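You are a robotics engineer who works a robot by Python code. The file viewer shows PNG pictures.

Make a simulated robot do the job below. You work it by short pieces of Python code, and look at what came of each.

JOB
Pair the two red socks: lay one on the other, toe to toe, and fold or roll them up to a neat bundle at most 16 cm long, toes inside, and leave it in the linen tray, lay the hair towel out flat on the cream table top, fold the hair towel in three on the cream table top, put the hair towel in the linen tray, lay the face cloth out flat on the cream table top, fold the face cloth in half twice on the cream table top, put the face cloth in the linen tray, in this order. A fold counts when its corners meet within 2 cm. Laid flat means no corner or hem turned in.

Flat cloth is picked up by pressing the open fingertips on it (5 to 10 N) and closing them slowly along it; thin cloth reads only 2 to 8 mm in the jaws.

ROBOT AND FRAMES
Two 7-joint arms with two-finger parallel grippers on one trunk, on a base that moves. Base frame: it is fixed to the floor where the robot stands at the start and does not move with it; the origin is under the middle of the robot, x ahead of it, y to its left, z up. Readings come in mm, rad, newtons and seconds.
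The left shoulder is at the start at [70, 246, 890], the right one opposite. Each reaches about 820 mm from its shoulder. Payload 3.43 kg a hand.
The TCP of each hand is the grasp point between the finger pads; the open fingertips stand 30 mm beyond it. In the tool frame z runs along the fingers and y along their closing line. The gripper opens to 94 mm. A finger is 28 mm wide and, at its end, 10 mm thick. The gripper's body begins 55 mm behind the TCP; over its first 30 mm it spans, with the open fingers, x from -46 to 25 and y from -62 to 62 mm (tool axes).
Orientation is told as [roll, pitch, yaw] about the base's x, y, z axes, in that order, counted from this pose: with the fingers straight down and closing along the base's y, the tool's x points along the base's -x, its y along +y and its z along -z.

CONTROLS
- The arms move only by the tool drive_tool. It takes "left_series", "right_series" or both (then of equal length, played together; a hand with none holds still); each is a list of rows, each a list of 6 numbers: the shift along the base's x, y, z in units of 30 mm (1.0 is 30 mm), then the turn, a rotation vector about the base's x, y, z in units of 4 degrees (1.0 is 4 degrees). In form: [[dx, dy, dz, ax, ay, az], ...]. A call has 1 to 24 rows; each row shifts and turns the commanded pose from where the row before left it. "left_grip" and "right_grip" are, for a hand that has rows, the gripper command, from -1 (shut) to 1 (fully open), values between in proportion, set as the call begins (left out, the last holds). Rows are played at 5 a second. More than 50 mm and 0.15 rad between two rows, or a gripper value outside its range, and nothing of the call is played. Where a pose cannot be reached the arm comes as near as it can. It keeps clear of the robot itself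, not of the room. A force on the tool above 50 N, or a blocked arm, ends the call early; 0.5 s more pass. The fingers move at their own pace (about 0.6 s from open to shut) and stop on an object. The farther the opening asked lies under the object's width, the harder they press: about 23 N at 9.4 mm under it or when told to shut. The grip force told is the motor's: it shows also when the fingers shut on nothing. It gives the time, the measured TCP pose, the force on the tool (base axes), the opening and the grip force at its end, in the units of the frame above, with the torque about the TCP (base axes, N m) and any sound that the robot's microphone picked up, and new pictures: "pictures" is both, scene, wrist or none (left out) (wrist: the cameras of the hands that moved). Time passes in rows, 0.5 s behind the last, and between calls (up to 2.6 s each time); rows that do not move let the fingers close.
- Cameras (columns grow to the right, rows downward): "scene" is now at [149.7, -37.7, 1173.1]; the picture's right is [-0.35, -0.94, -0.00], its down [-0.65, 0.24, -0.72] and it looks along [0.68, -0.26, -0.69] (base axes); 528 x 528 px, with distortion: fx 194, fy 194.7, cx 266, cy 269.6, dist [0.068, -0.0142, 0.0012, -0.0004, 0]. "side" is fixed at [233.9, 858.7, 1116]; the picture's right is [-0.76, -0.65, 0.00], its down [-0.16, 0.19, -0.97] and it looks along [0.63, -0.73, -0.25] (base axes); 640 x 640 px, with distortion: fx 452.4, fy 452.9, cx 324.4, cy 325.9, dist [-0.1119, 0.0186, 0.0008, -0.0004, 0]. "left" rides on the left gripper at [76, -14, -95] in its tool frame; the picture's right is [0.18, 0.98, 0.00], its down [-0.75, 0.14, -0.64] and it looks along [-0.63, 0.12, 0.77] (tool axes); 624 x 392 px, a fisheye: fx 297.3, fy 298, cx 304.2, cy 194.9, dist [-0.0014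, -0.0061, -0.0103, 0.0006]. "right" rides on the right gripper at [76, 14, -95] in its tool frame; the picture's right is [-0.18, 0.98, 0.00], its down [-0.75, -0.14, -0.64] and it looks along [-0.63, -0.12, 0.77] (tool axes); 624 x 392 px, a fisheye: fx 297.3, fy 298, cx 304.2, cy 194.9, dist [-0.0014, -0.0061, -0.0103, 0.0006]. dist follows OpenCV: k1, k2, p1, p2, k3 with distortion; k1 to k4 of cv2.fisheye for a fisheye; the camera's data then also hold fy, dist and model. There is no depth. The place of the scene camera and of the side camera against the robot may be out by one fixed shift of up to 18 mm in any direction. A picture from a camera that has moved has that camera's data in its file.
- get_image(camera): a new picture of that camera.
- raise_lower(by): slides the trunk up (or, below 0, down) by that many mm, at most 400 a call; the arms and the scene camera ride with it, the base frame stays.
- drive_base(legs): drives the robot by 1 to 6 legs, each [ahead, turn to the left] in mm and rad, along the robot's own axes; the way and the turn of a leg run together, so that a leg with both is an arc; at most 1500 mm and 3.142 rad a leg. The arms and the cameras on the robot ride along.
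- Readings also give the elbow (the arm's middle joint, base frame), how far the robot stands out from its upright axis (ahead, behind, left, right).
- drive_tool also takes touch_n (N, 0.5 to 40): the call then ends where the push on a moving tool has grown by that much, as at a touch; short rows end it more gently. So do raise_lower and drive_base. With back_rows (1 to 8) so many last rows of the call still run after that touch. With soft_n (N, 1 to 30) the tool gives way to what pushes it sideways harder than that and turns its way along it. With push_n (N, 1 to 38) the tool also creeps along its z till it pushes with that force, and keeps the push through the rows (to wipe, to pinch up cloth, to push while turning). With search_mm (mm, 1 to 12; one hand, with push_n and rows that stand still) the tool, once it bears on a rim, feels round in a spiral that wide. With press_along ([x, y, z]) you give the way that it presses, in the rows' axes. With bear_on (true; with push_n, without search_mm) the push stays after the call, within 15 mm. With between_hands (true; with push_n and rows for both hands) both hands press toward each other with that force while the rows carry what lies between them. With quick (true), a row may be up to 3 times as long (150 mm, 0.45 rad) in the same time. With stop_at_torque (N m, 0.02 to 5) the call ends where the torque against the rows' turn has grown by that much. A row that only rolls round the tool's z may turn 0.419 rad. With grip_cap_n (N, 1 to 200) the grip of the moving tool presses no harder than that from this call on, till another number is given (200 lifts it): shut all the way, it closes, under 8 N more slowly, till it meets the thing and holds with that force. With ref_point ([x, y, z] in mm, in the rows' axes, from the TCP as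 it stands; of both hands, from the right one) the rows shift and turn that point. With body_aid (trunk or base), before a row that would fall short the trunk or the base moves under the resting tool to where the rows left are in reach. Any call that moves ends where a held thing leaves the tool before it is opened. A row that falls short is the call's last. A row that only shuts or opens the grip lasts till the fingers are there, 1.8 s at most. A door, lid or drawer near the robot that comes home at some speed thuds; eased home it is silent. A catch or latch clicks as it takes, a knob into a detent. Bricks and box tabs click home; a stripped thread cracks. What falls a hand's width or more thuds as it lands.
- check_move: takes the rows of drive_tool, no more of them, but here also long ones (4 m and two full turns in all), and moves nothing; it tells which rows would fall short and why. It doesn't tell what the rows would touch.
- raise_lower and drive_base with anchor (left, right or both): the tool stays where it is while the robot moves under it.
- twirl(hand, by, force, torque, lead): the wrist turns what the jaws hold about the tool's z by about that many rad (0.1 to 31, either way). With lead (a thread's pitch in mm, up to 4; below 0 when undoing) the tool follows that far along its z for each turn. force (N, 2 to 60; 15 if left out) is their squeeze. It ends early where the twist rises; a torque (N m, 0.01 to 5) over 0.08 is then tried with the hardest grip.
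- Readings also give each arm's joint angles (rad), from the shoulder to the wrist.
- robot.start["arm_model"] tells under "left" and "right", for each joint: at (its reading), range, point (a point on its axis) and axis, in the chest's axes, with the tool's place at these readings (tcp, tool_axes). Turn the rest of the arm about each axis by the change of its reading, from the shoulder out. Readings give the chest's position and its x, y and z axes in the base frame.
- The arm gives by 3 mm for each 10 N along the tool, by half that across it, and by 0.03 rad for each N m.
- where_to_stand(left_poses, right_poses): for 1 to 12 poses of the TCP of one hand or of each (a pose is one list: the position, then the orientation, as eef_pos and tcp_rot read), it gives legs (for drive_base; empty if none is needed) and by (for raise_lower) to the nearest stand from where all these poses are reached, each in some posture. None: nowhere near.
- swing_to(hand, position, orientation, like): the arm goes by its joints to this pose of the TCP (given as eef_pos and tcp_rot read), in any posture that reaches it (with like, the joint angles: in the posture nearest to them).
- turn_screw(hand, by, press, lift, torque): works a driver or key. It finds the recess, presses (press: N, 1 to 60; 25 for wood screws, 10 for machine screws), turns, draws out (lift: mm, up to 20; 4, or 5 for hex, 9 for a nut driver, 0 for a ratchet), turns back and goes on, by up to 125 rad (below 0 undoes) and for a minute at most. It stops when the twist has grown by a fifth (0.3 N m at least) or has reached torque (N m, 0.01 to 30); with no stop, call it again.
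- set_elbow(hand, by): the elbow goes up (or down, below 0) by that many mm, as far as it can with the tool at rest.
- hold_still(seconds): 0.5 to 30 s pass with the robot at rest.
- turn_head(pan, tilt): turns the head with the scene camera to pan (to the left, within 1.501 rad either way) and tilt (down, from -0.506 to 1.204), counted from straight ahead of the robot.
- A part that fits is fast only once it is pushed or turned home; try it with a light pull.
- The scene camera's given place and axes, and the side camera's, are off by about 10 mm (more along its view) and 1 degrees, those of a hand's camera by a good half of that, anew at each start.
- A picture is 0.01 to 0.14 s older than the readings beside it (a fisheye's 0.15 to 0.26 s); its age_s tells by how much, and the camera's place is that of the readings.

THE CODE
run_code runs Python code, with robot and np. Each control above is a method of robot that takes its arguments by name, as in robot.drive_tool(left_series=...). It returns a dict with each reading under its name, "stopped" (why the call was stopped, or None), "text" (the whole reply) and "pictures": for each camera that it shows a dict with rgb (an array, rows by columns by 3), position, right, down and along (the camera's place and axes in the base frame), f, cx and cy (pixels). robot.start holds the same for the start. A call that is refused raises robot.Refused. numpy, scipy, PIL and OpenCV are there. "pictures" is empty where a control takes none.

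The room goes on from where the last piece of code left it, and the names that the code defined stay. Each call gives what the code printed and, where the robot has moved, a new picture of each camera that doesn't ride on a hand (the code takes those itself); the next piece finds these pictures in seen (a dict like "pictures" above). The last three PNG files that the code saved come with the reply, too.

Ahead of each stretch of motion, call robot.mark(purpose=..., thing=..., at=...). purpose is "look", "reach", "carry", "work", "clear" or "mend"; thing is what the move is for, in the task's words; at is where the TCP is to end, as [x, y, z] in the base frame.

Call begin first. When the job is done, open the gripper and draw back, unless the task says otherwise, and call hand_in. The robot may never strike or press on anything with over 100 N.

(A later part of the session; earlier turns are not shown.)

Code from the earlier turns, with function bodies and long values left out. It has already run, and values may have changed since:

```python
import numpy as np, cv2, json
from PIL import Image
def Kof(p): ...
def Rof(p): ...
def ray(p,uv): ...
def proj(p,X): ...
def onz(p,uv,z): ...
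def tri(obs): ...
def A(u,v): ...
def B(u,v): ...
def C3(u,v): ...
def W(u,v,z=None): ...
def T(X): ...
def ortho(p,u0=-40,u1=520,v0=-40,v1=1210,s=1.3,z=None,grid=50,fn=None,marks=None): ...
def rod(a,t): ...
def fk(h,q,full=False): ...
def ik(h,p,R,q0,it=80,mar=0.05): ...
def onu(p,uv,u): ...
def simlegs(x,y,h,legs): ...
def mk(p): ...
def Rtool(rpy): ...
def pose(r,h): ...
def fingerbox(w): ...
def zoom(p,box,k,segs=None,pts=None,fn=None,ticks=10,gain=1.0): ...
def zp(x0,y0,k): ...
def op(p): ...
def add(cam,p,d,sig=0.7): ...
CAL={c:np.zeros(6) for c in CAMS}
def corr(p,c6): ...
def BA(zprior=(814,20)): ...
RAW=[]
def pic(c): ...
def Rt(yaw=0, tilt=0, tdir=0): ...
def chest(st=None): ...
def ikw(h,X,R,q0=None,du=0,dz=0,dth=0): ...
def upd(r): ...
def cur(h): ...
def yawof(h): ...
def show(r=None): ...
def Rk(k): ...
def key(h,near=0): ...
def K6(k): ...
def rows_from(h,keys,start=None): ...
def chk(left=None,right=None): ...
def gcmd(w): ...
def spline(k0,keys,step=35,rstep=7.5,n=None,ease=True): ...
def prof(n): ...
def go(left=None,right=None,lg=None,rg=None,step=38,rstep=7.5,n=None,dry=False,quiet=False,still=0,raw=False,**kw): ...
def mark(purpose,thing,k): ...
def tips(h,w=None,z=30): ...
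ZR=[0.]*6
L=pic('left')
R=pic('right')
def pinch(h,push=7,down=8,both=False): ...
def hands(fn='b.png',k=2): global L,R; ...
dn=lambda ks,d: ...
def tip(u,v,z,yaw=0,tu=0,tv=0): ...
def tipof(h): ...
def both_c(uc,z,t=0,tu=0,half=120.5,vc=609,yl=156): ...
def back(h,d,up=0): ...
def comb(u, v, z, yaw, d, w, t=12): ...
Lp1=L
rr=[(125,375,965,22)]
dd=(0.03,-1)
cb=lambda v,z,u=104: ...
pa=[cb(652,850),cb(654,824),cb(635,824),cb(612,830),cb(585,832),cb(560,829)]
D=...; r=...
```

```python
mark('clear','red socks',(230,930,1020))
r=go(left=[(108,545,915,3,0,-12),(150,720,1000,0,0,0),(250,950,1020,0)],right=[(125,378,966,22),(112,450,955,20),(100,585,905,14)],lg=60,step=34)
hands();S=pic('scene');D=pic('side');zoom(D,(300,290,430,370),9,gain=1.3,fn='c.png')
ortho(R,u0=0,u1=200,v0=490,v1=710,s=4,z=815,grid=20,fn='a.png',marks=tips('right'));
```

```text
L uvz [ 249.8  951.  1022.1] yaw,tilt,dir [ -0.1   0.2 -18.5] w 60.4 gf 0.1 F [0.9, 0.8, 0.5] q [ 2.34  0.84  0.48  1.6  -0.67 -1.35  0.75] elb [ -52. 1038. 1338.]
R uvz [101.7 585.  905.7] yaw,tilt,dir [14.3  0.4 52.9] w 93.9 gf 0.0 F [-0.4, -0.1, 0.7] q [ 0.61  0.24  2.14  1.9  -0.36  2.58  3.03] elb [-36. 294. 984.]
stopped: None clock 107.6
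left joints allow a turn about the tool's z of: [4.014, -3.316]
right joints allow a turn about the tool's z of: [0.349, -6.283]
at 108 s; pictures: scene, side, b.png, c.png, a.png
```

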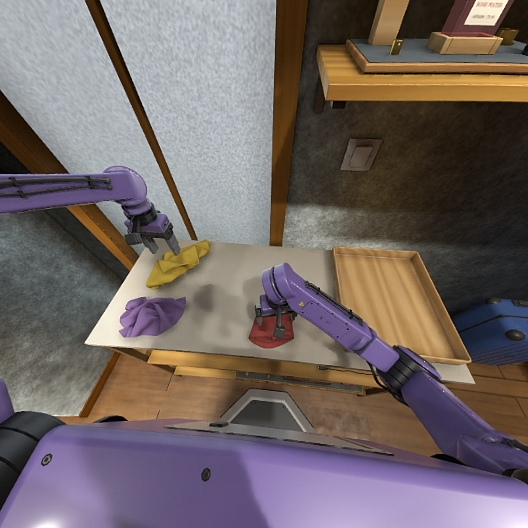

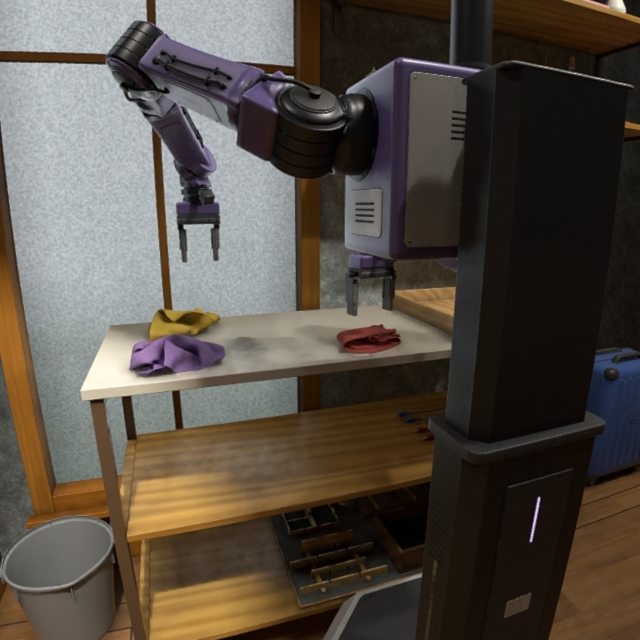

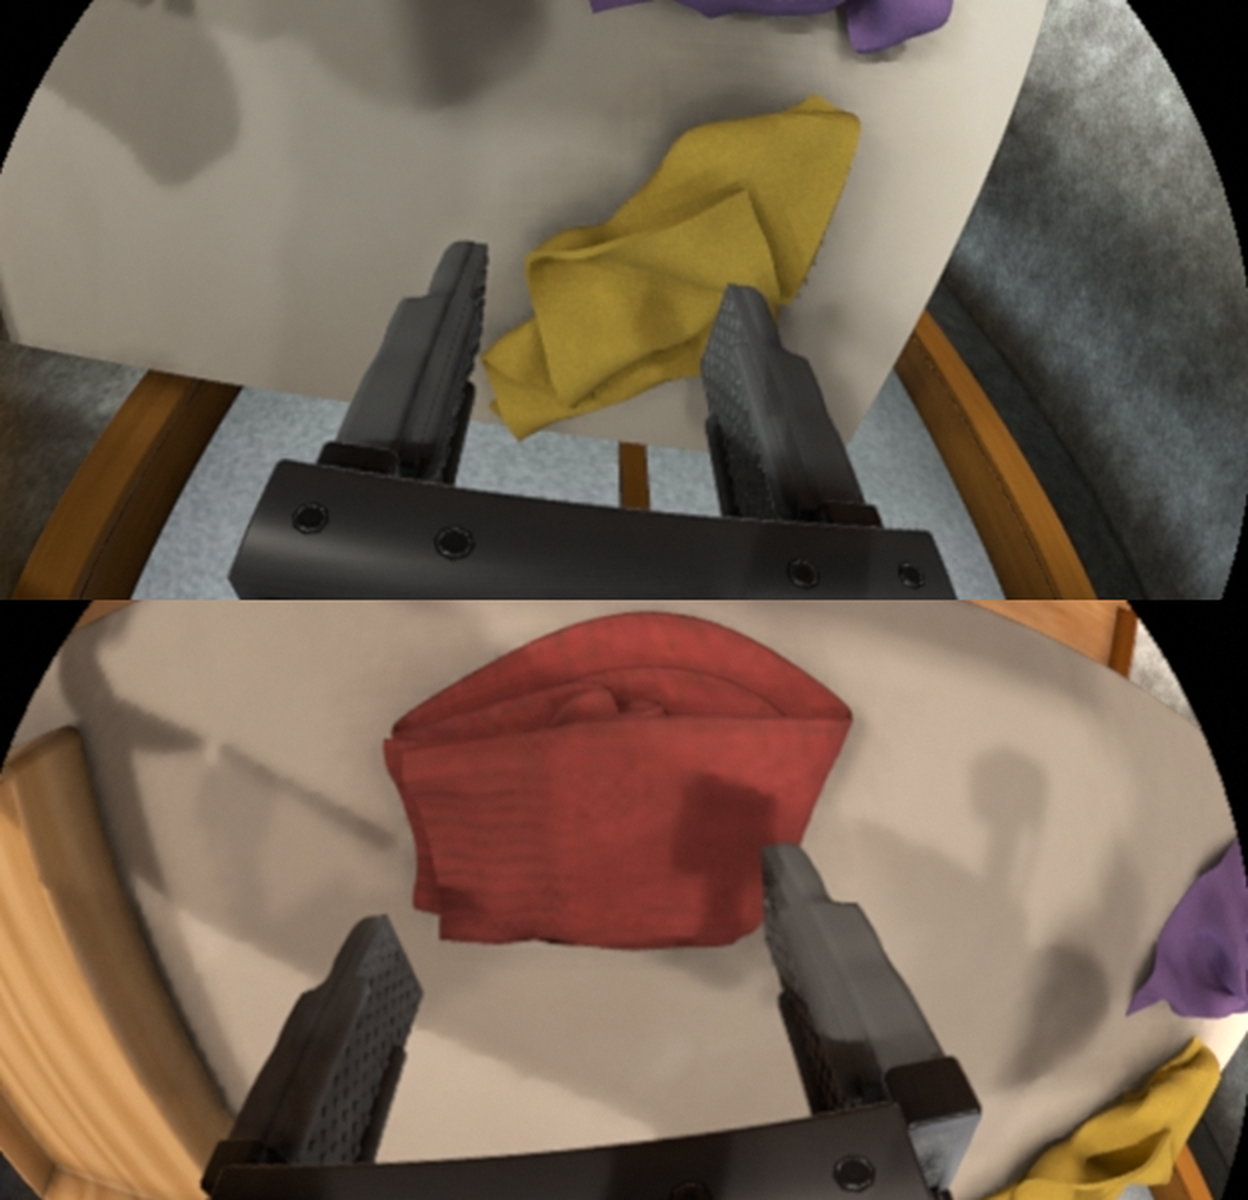

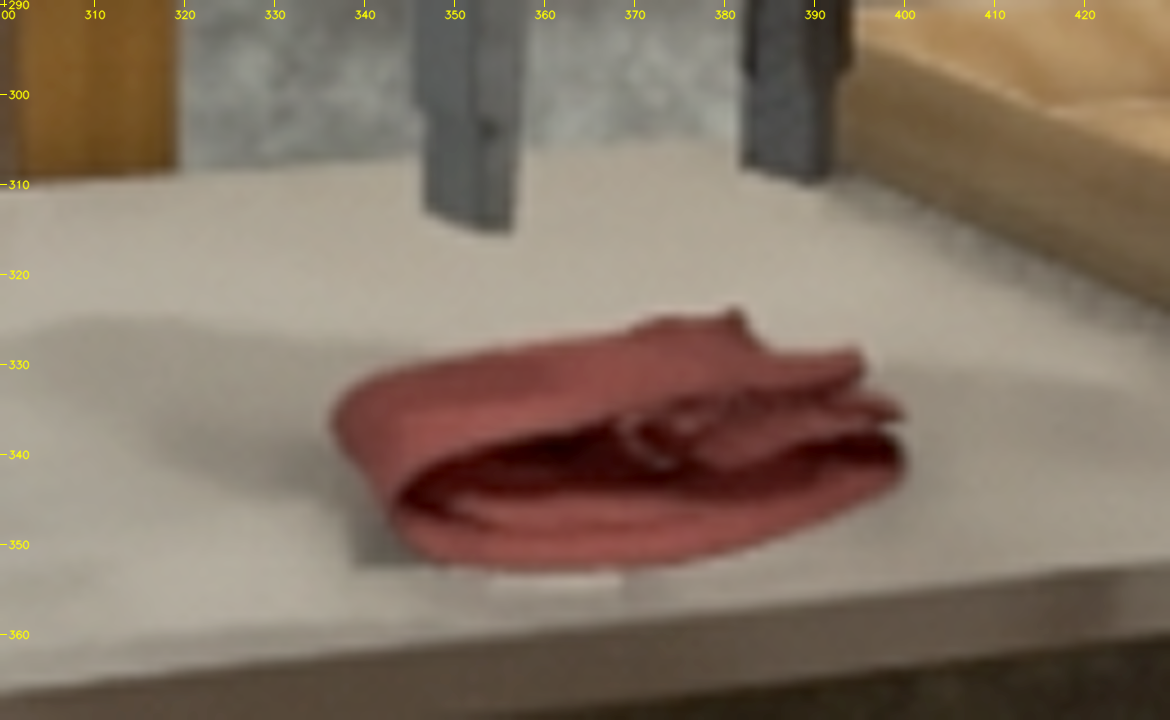

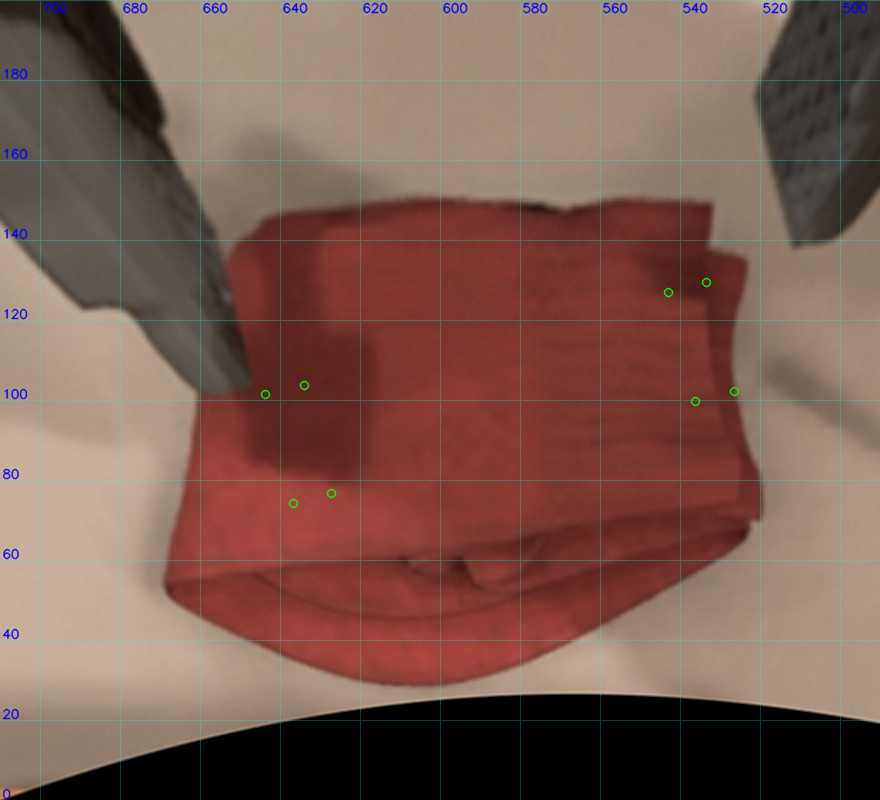

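```python
Ly1=L
mark('reach','red socks',(100,598,845))
r=go(right=[(101,598,862,10)],rg=88,step=15,quiet=True)
r=pinch('right',push=8,down=10)
hands();D=pic('side');zoom(D,(300,290,430,370),9,gain=1.3,fn='c.png');
```

```text
touch [array([ 98.3, 597.7, 845.4])] [[0.3, 0.8, 2.6]] True
L uvz [ 249.7  951.6 1021.3] yaw,tilt,dir [-0.   0.3 -0. ] w 60.4 gf 0.0 F [-0.1, 0.0, -0.4] q [ 2.34  0.84  0.48  1.6  -0.67 -1.34  0.75] elb [ -48. 1040. 1337.]
R uvz [100.3 598.6 842.7] yaw,tilt,dir [ 10.2   0.3 -16.4] w 17.6 gf 23.2 F [1.1, -1.0, 6.9] q [ 0.38  0.11  2.24  1.77 -0.56  2.44  3.01] elb [-87. 332. 949.]
stopped: None clock 115.1
right joints allow a turn about the tool's z of: [0.349, -6.283]
at 115 s; pictures: scene, side, b.png, c.png
```

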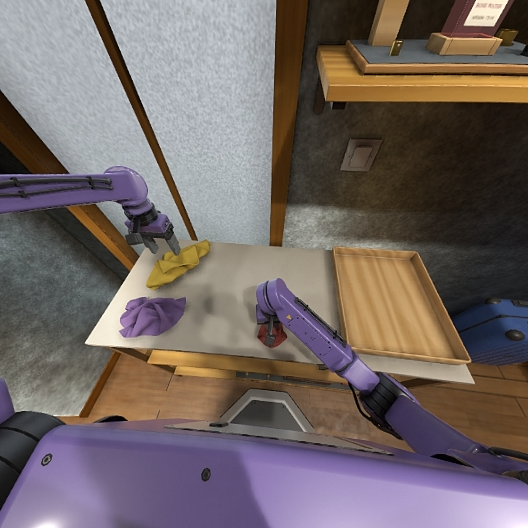

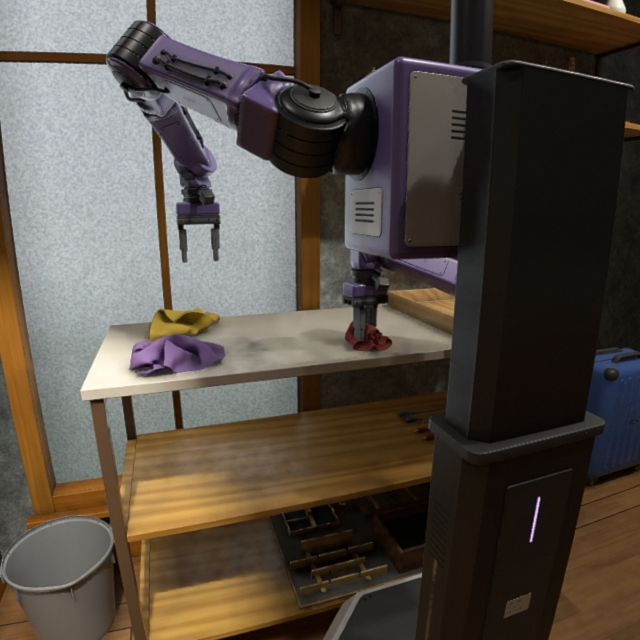

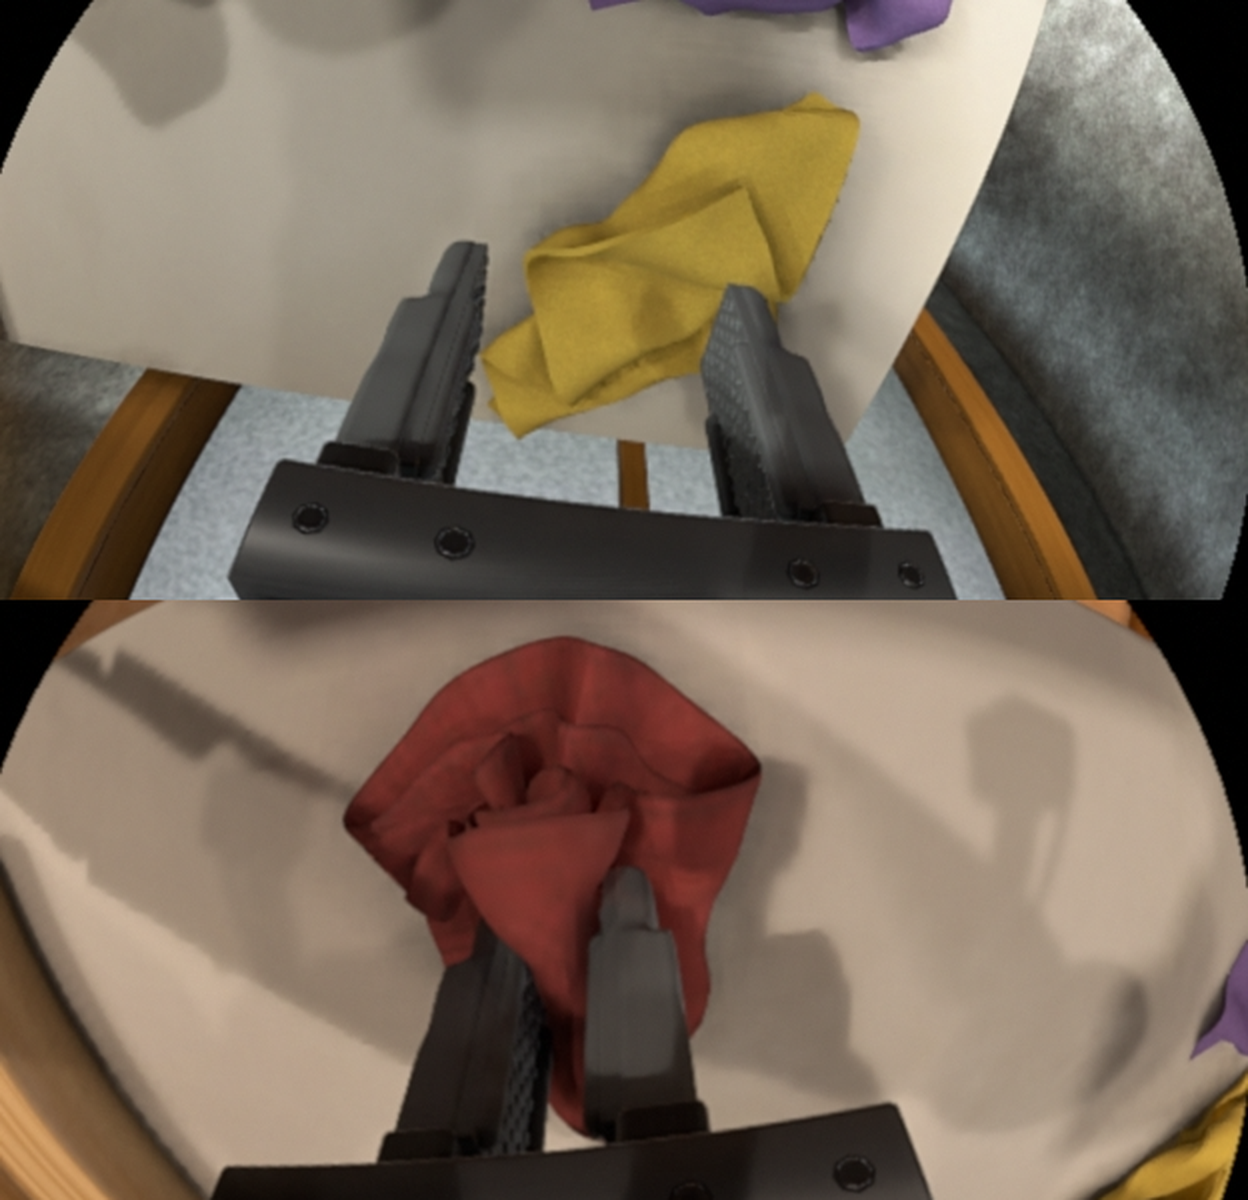

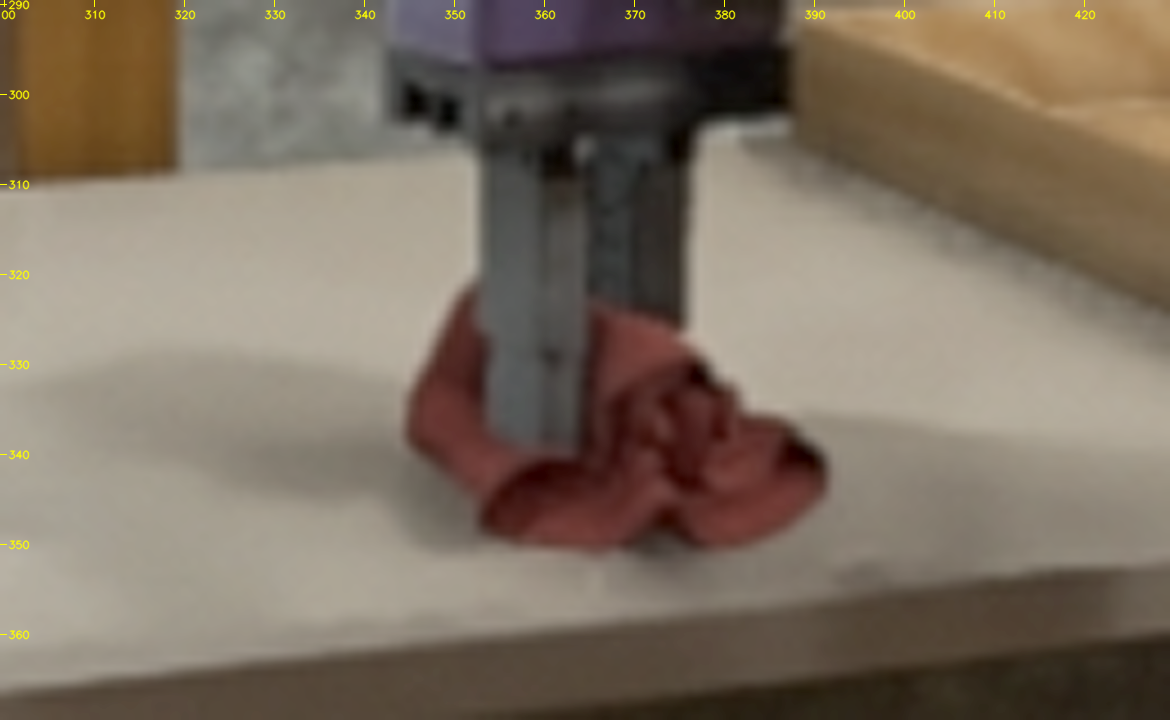

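```python
pa=[(105,592,905,14),(130,520,965,30),(250,250,965,75),(318,112,905,100)]
r=chk(right=pa+[(320,110,848,100)])
if 'every row' in r['text']:
    mark('carry','red socks',(320,110,848))
    r=go(right=pa,step=28,rstep=6)
    hands();S=pic('scene');ortho(S,u0=0,u1=480,v0=0,v1=400,s=2,z=806,fn='a.png');
```

```text
every row is in reach
L uvz [ 250.1  951.3 1021.2] yaw,tilt,dir [-0.   0.3 -0. ] w 60.4 gf 0.0 F [0.1, -0.1, -0.3] q [ 2.34  0.84  0.48  1.6  -0.67 -1.34  0.75] elb [ -48. 1040. 1337.]
R uvz [316.4 111.6 901.3] yaw,tilt,dir [ 99.5   0.3 -89.9] w 16.4 gf 19.7 F [0.3, 0.5, 0.0] q [1.1  0.83 2.08 0.88 0.67 1.79 0.83] elb [ -15.  145. 1129.]
stopped: None clock 123.2
right joints allow a turn about the tool's z of: [2.269, -3.84]
at 125 s; pictures: scene, side, b.png, a.png
```

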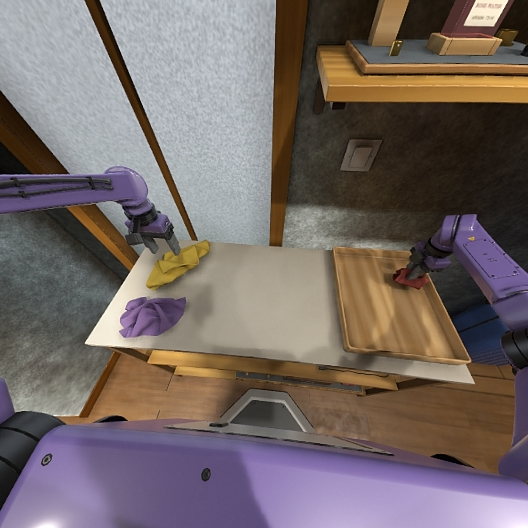

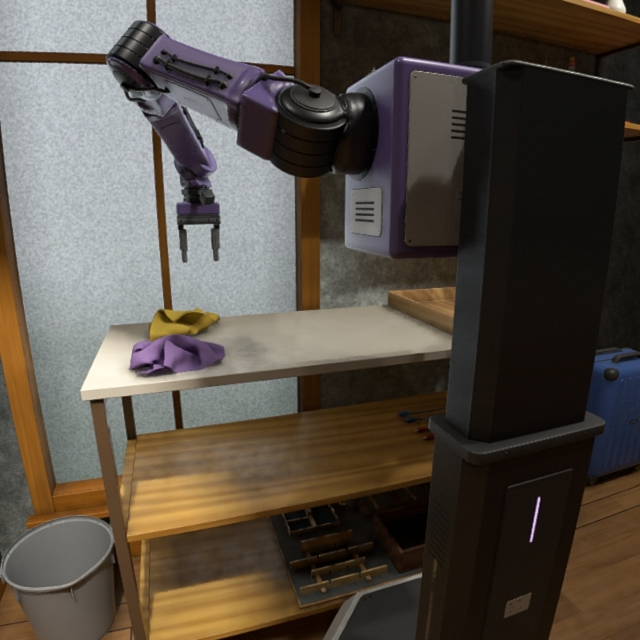

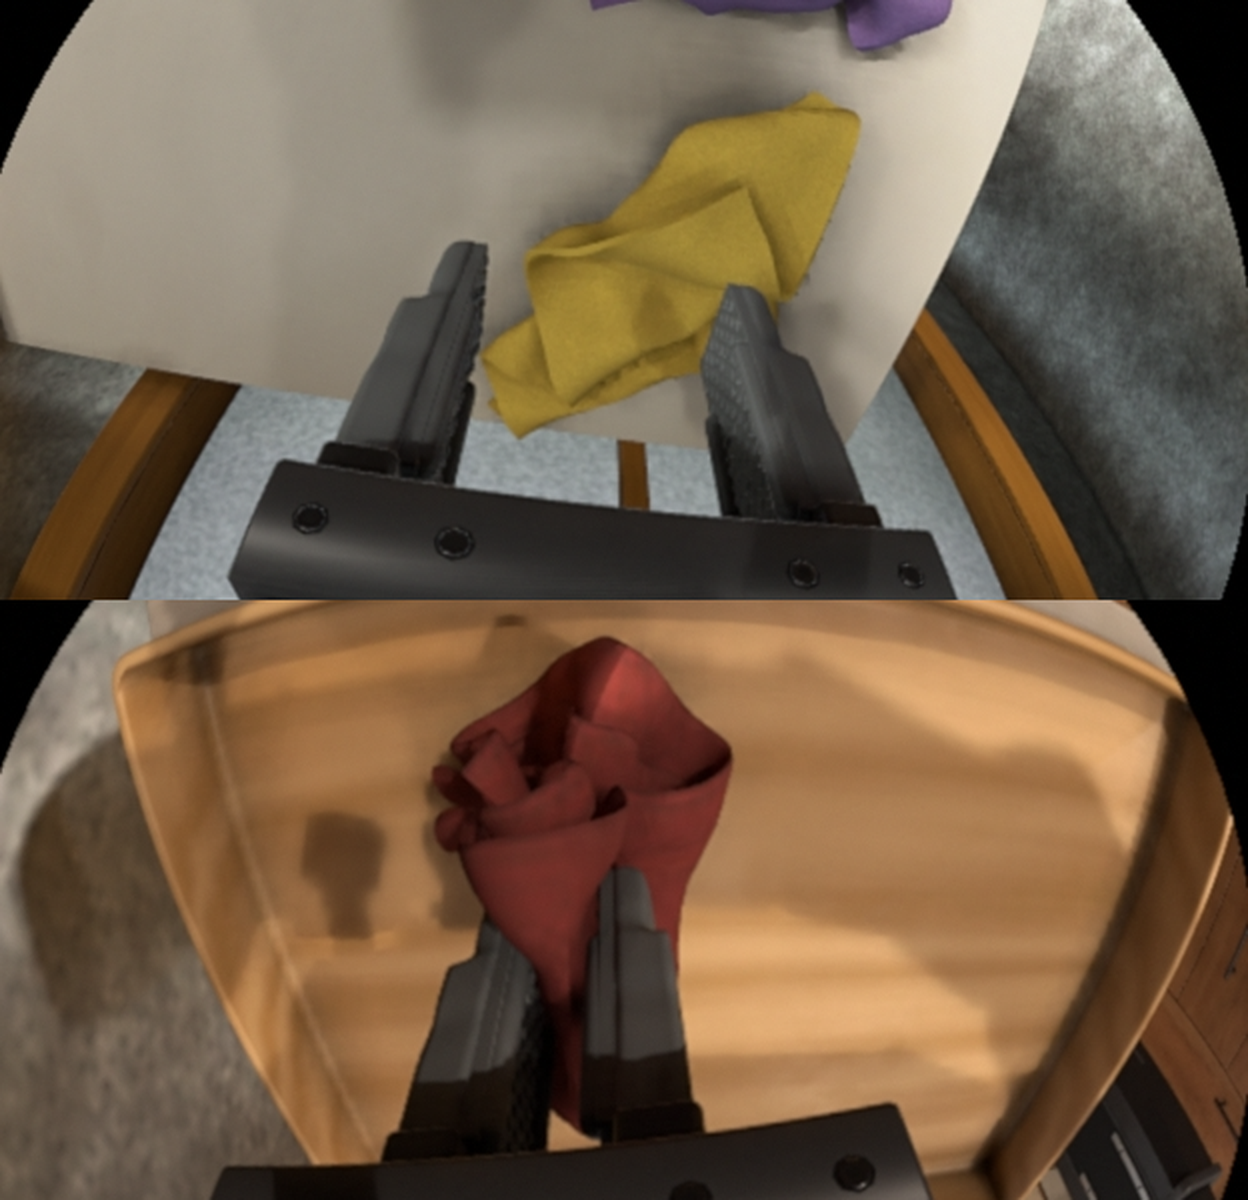

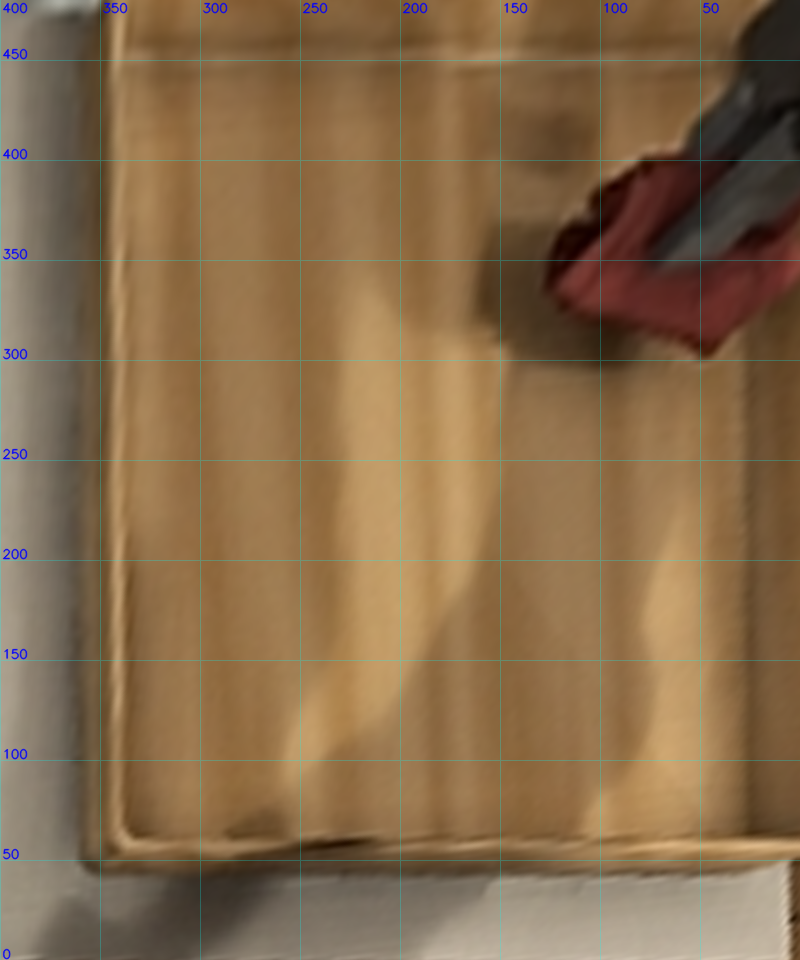

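```python
r=go(right=[(330,110,866,98)],step=12,quiet=True)
r=upd(robot.drive_tool(right_series=[[0,0,-0.12,0,0,0]]*8,touch_n=3.5));show(r)
hands()
```

```text
L uvz [ 249.8  951.4 1021.2] yaw,tilt,dir [-0.   0.3 -0. ] w 60.4 gf 0.0 F [0.3, 0.3, -0.1] q [ 2.34  0.84  0.48  1.6  -0.67 -1.34  0.75] elb [ -48. 1040. 1337.]
R uvz [331.7 109.7 853. ] yaw,tilt,dir [98.3  0.1 34.8] w 16.4 gf 19.0 F [-0.3, 0.6, 3.5] q [1.1  0.67 2.09 0.59 0.7  1.66 0.79] elb [  11.  185. 1116.]
stopped: stopped in row 6 (right hand): the force on the tool changed by as much as was asked; the commanded pose now lies on the row's line, as far along as the tool got clock 130.2
right joints allow a turn about the tool's z of: [2.269, -3.84]
stopped in row 6 (right hand): the force on the tool changed by as much as was asked; the commanded pose now lies on the row's line, as far along as the tool got
at 130 s; pictures: scene, side, b.png
```

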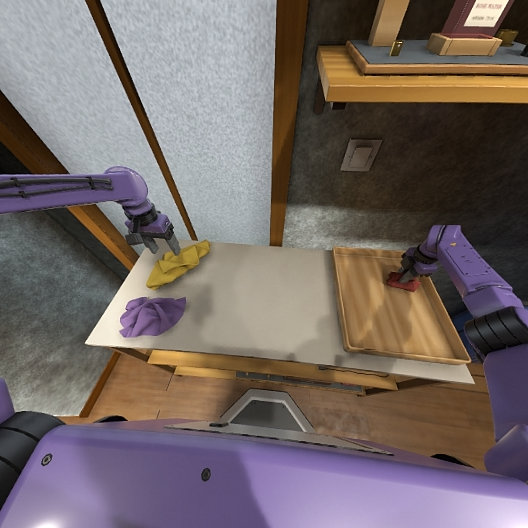

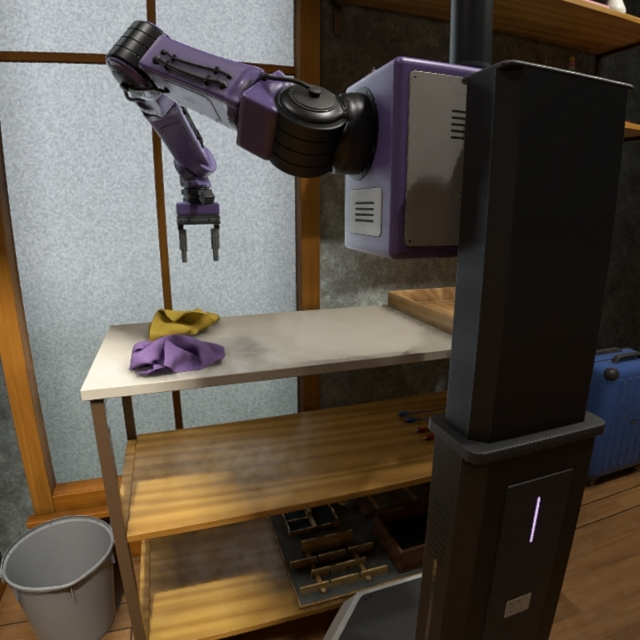

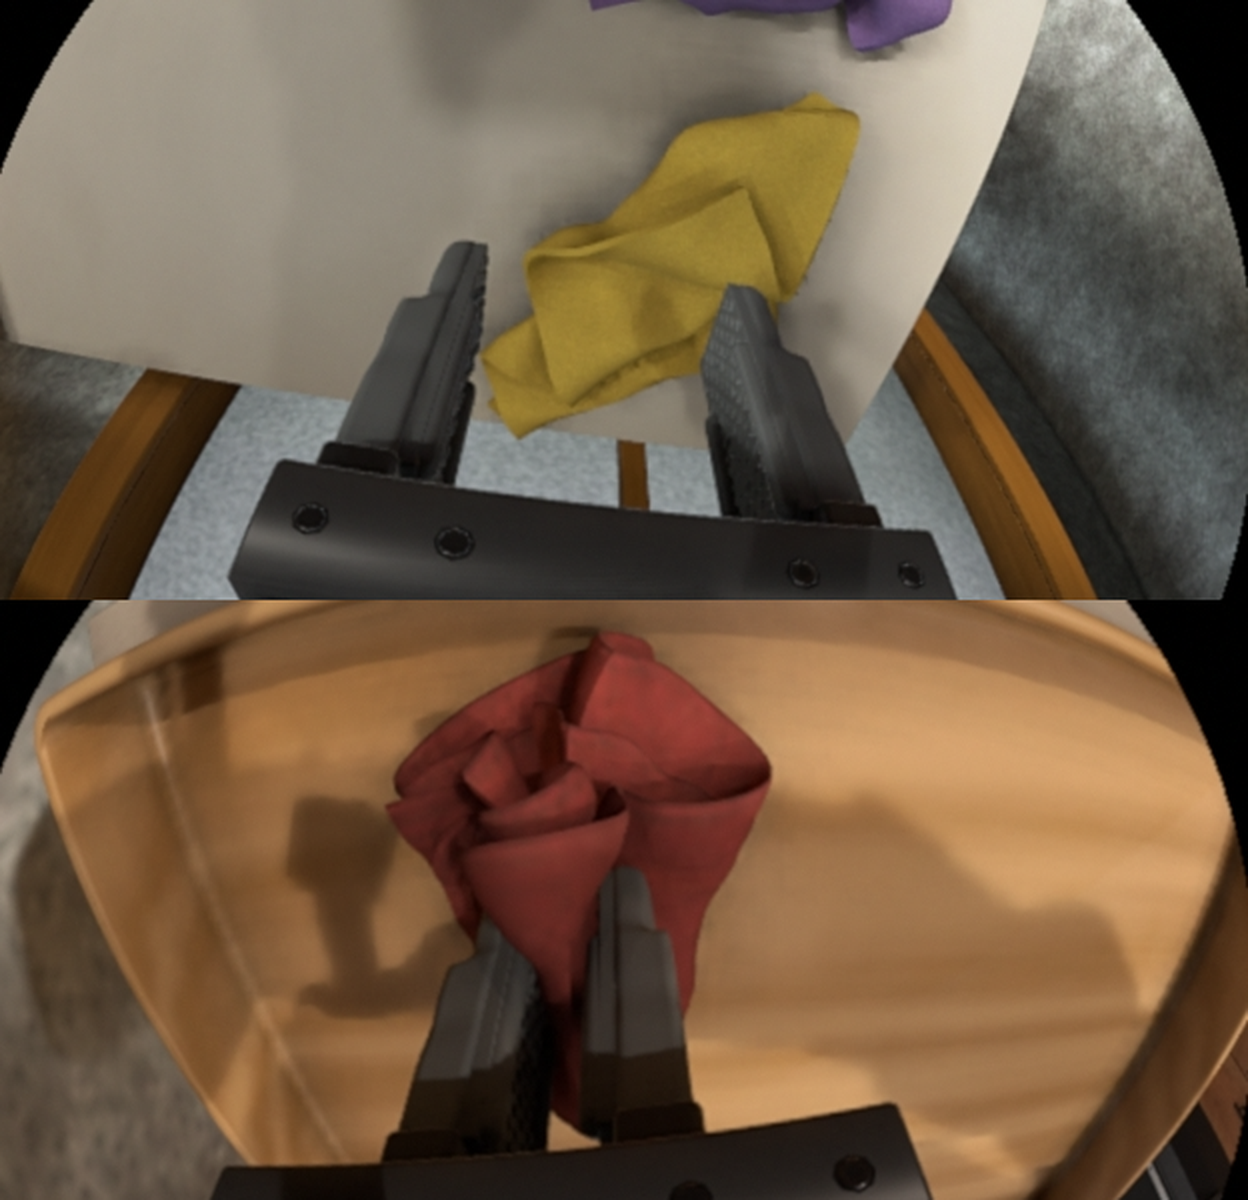

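```python
mark('clear','red socks',(320,125,930))
r=upd(robot.drive_tool(right_series=[[0,0,-0.03,0,0,0],ZR],right_grip=gcmd(45),grip_cap_n=200))
r=upd(robot.drive_tool(right_series=[[0,0,-0.03,0,0,0],ZR],right_grip=gcmd(78)));show(r)
R=pic('right');Image.fromarray(R['rgb'][:300]).resize((1248,600),Image.LANCZOS).save('b.png')
```

```text
L uvz [ 250.1  951.3 1021.2] yaw,tilt,dir [-0.   0.3 -0. ] w 60.4 gf 0.2 F [-0.8, 0.3, -0.2] q [ 2.34  0.84  0.48  1.6  -0.67 -1.34  0.75] elb [ -48. 1040. 1337.]
R uvz [330.2 110.6 851.4] yaw,tilt,dir [98.3  0.1 98.3] w 78.2 gf 0.2 F [-0.2, -0.4, -0.6] q [1.1  0.66 2.09 0.58 0.7  1.65 0.79] elb [  10.  185. 1116.]
stopped: None clock 141.2
right joints allow a turn about the tool's z of: [2.269, -3.84]
at 141 s; pictures: scene, side, b.png
```

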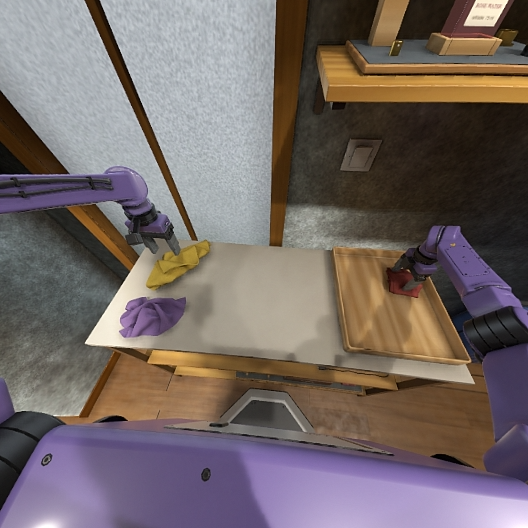

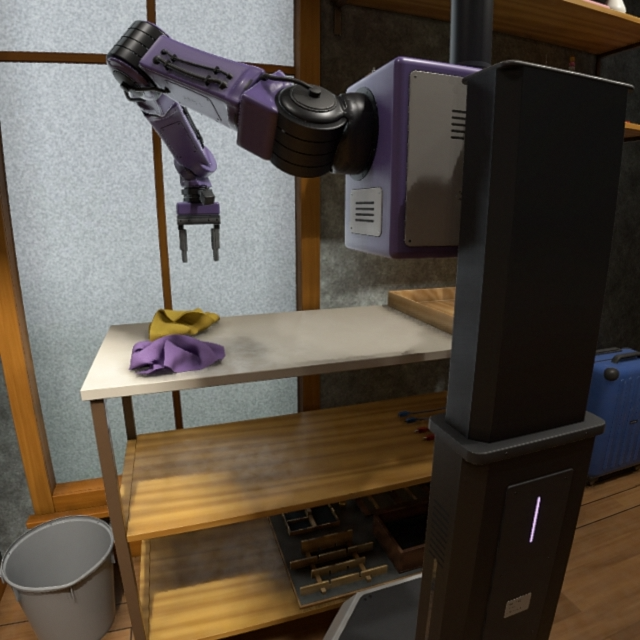

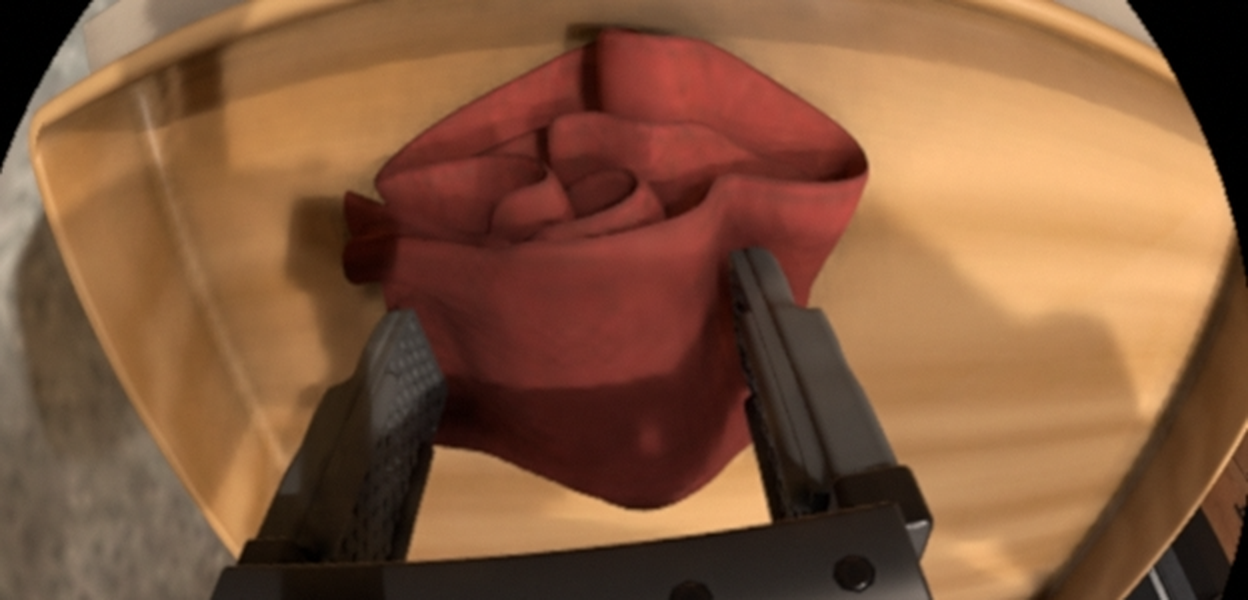

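```python
r=go(right=[(329,112,880,98),(318,135,950,98)],step=22)
R=pic('right');Image.fromarray(R['rgb'][:300]).resize((1248,600),Image.LANCZOS).save('b.png')
S=pic('scene')
a=ortho(R,u0=230,u1=450,v0=10,v1=210,s=4,z=825,grid=20);b=ortho(S,u0=230,u1=450,v0=10,v1=210,s=4,z=825,grid=20)
Image.fromarray(np.hstack([a,b])).save('a.png')
```

```text
L uvz [ 250.   951.2 1021.2] yaw,tilt,dir [-0.   0.3 -0. ] w 60.4 gf 0.1 F [-0.1, 0.4, 0.0] q [ 2.34  0.83  0.48  1.6  -0.67 -1.34  0.75] elb [ -48. 1040. 1337.]
R uvz [318.  133.6 950.8] yaw,tilt,dir [ 97.8   0.2 -25.9] w 78.2 gf 0.1 F [0.0, 0.0, -0.2] q [1.19 0.88 2.02 1.01 0.67 1.91 0.9 ] elb [ -17.  136. 1146.]
stopped: None clock 143.0
right joints allow a turn about the tool's z of: [2.269, -4.014]
at 143 s; pictures: scene, side, b.png, a.png
```

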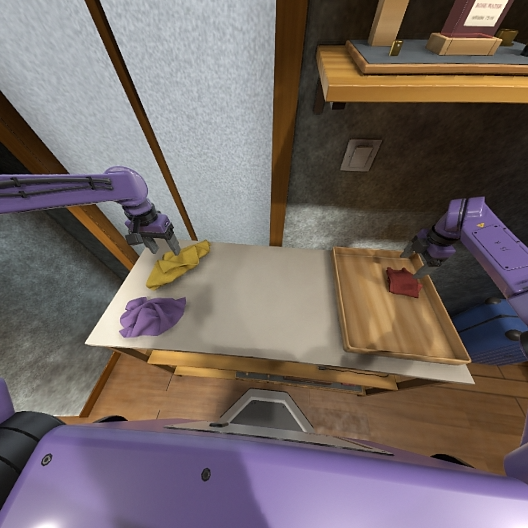

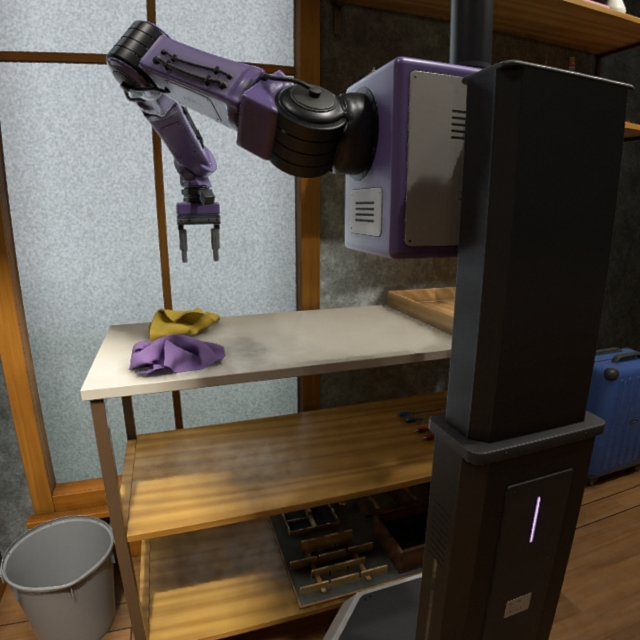

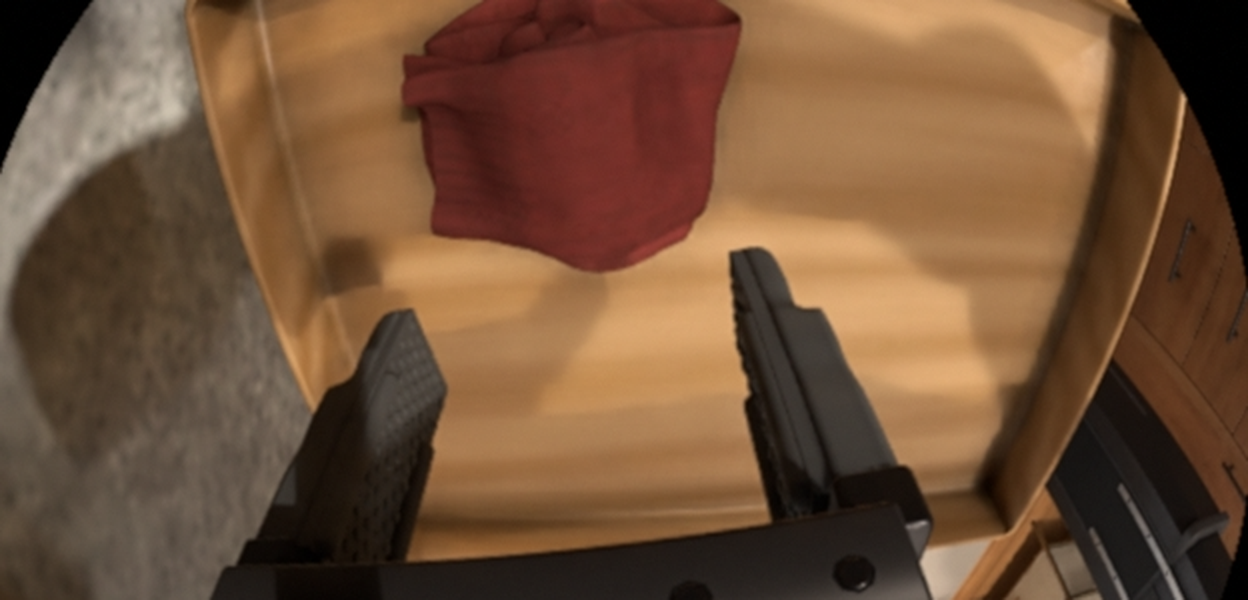

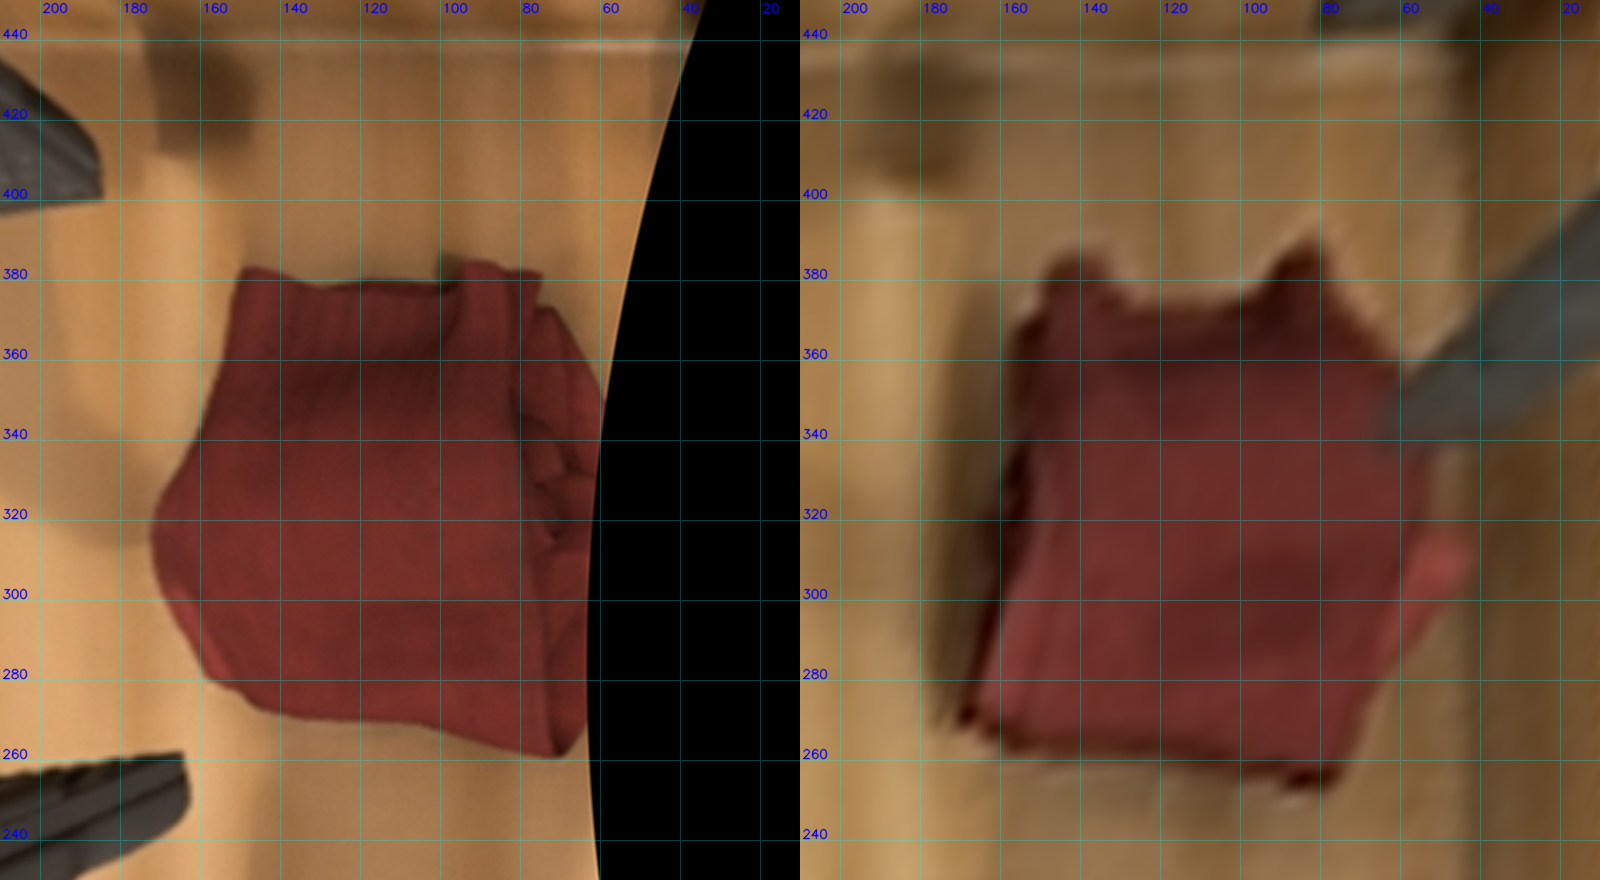

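```python
Ly2=pic('left')
zoom(Ly2,(220,30,450,235),7,gain=1.0,fn='a.png')
Ls=[corr(p,CAL['left']) for c,p in RAW if c=='left']
for i,p in enumerate(Ls): print(i,T(p['position']).round())
def crop_at(p,X,half=70,k=5,gain=1.2):
    uv=proj(p,X)[0];x0=int(np.clip(uv[0]-half,0,p['rgb'].shape[1]-2*half));y0=int(np.clip(uv[1]-half,0,p['rgb'].shape[0]-2*half))
    return zoom(p,(x0,y0,x0+2*half,y0+2*half),k,gain=gain,ticks=20)
Yc=W(340,1010,830)
Image.fromarray(np.vstack([np.hstack([crop_at(Ls[0],Yc,100,4),crop_at(Ls[1],Yc,100,4)]),np.hstack([crop_at(Ls[2],Yc,100,4),crop_at(Lp1,Yc,100,4)])])).save('b.png')
```

```text
0 [  89.  666. 1199.]
1 [302. 730. 973.]
2 [309. 722. 933.]
3 [309. 696. 959.]
4 [309. 696. 959.]
5 [ 153.  709. 1081.]
6 [ 59. 707. 997.]
7 [195. 775. 925.]
8 [190. 789. 957.]
9 [173. 706. 938.]
10 [189. 756. 937.]
11 [203. 809. 941.]
12 [  44.  846. 1060.]
13 [  43.  848. 1060.]
14 [  45.  847. 1060.]
15 [ 32. 751. 960.]
16 [ 36. 755. 935.]
17 [ 23. 549. 954.]
18 [ 25. 577. 987.]
19 [ 25. 540. 968.]
20 [ 168.  937. 1121.]
21 [ 168.  936. 1121.]
22 [ 168.  936. 1121.]
23 [ 168.  936. 1121.]
24 [ 169.  936. 1122.]
at 143 s; pictures: a.png, b.png
```

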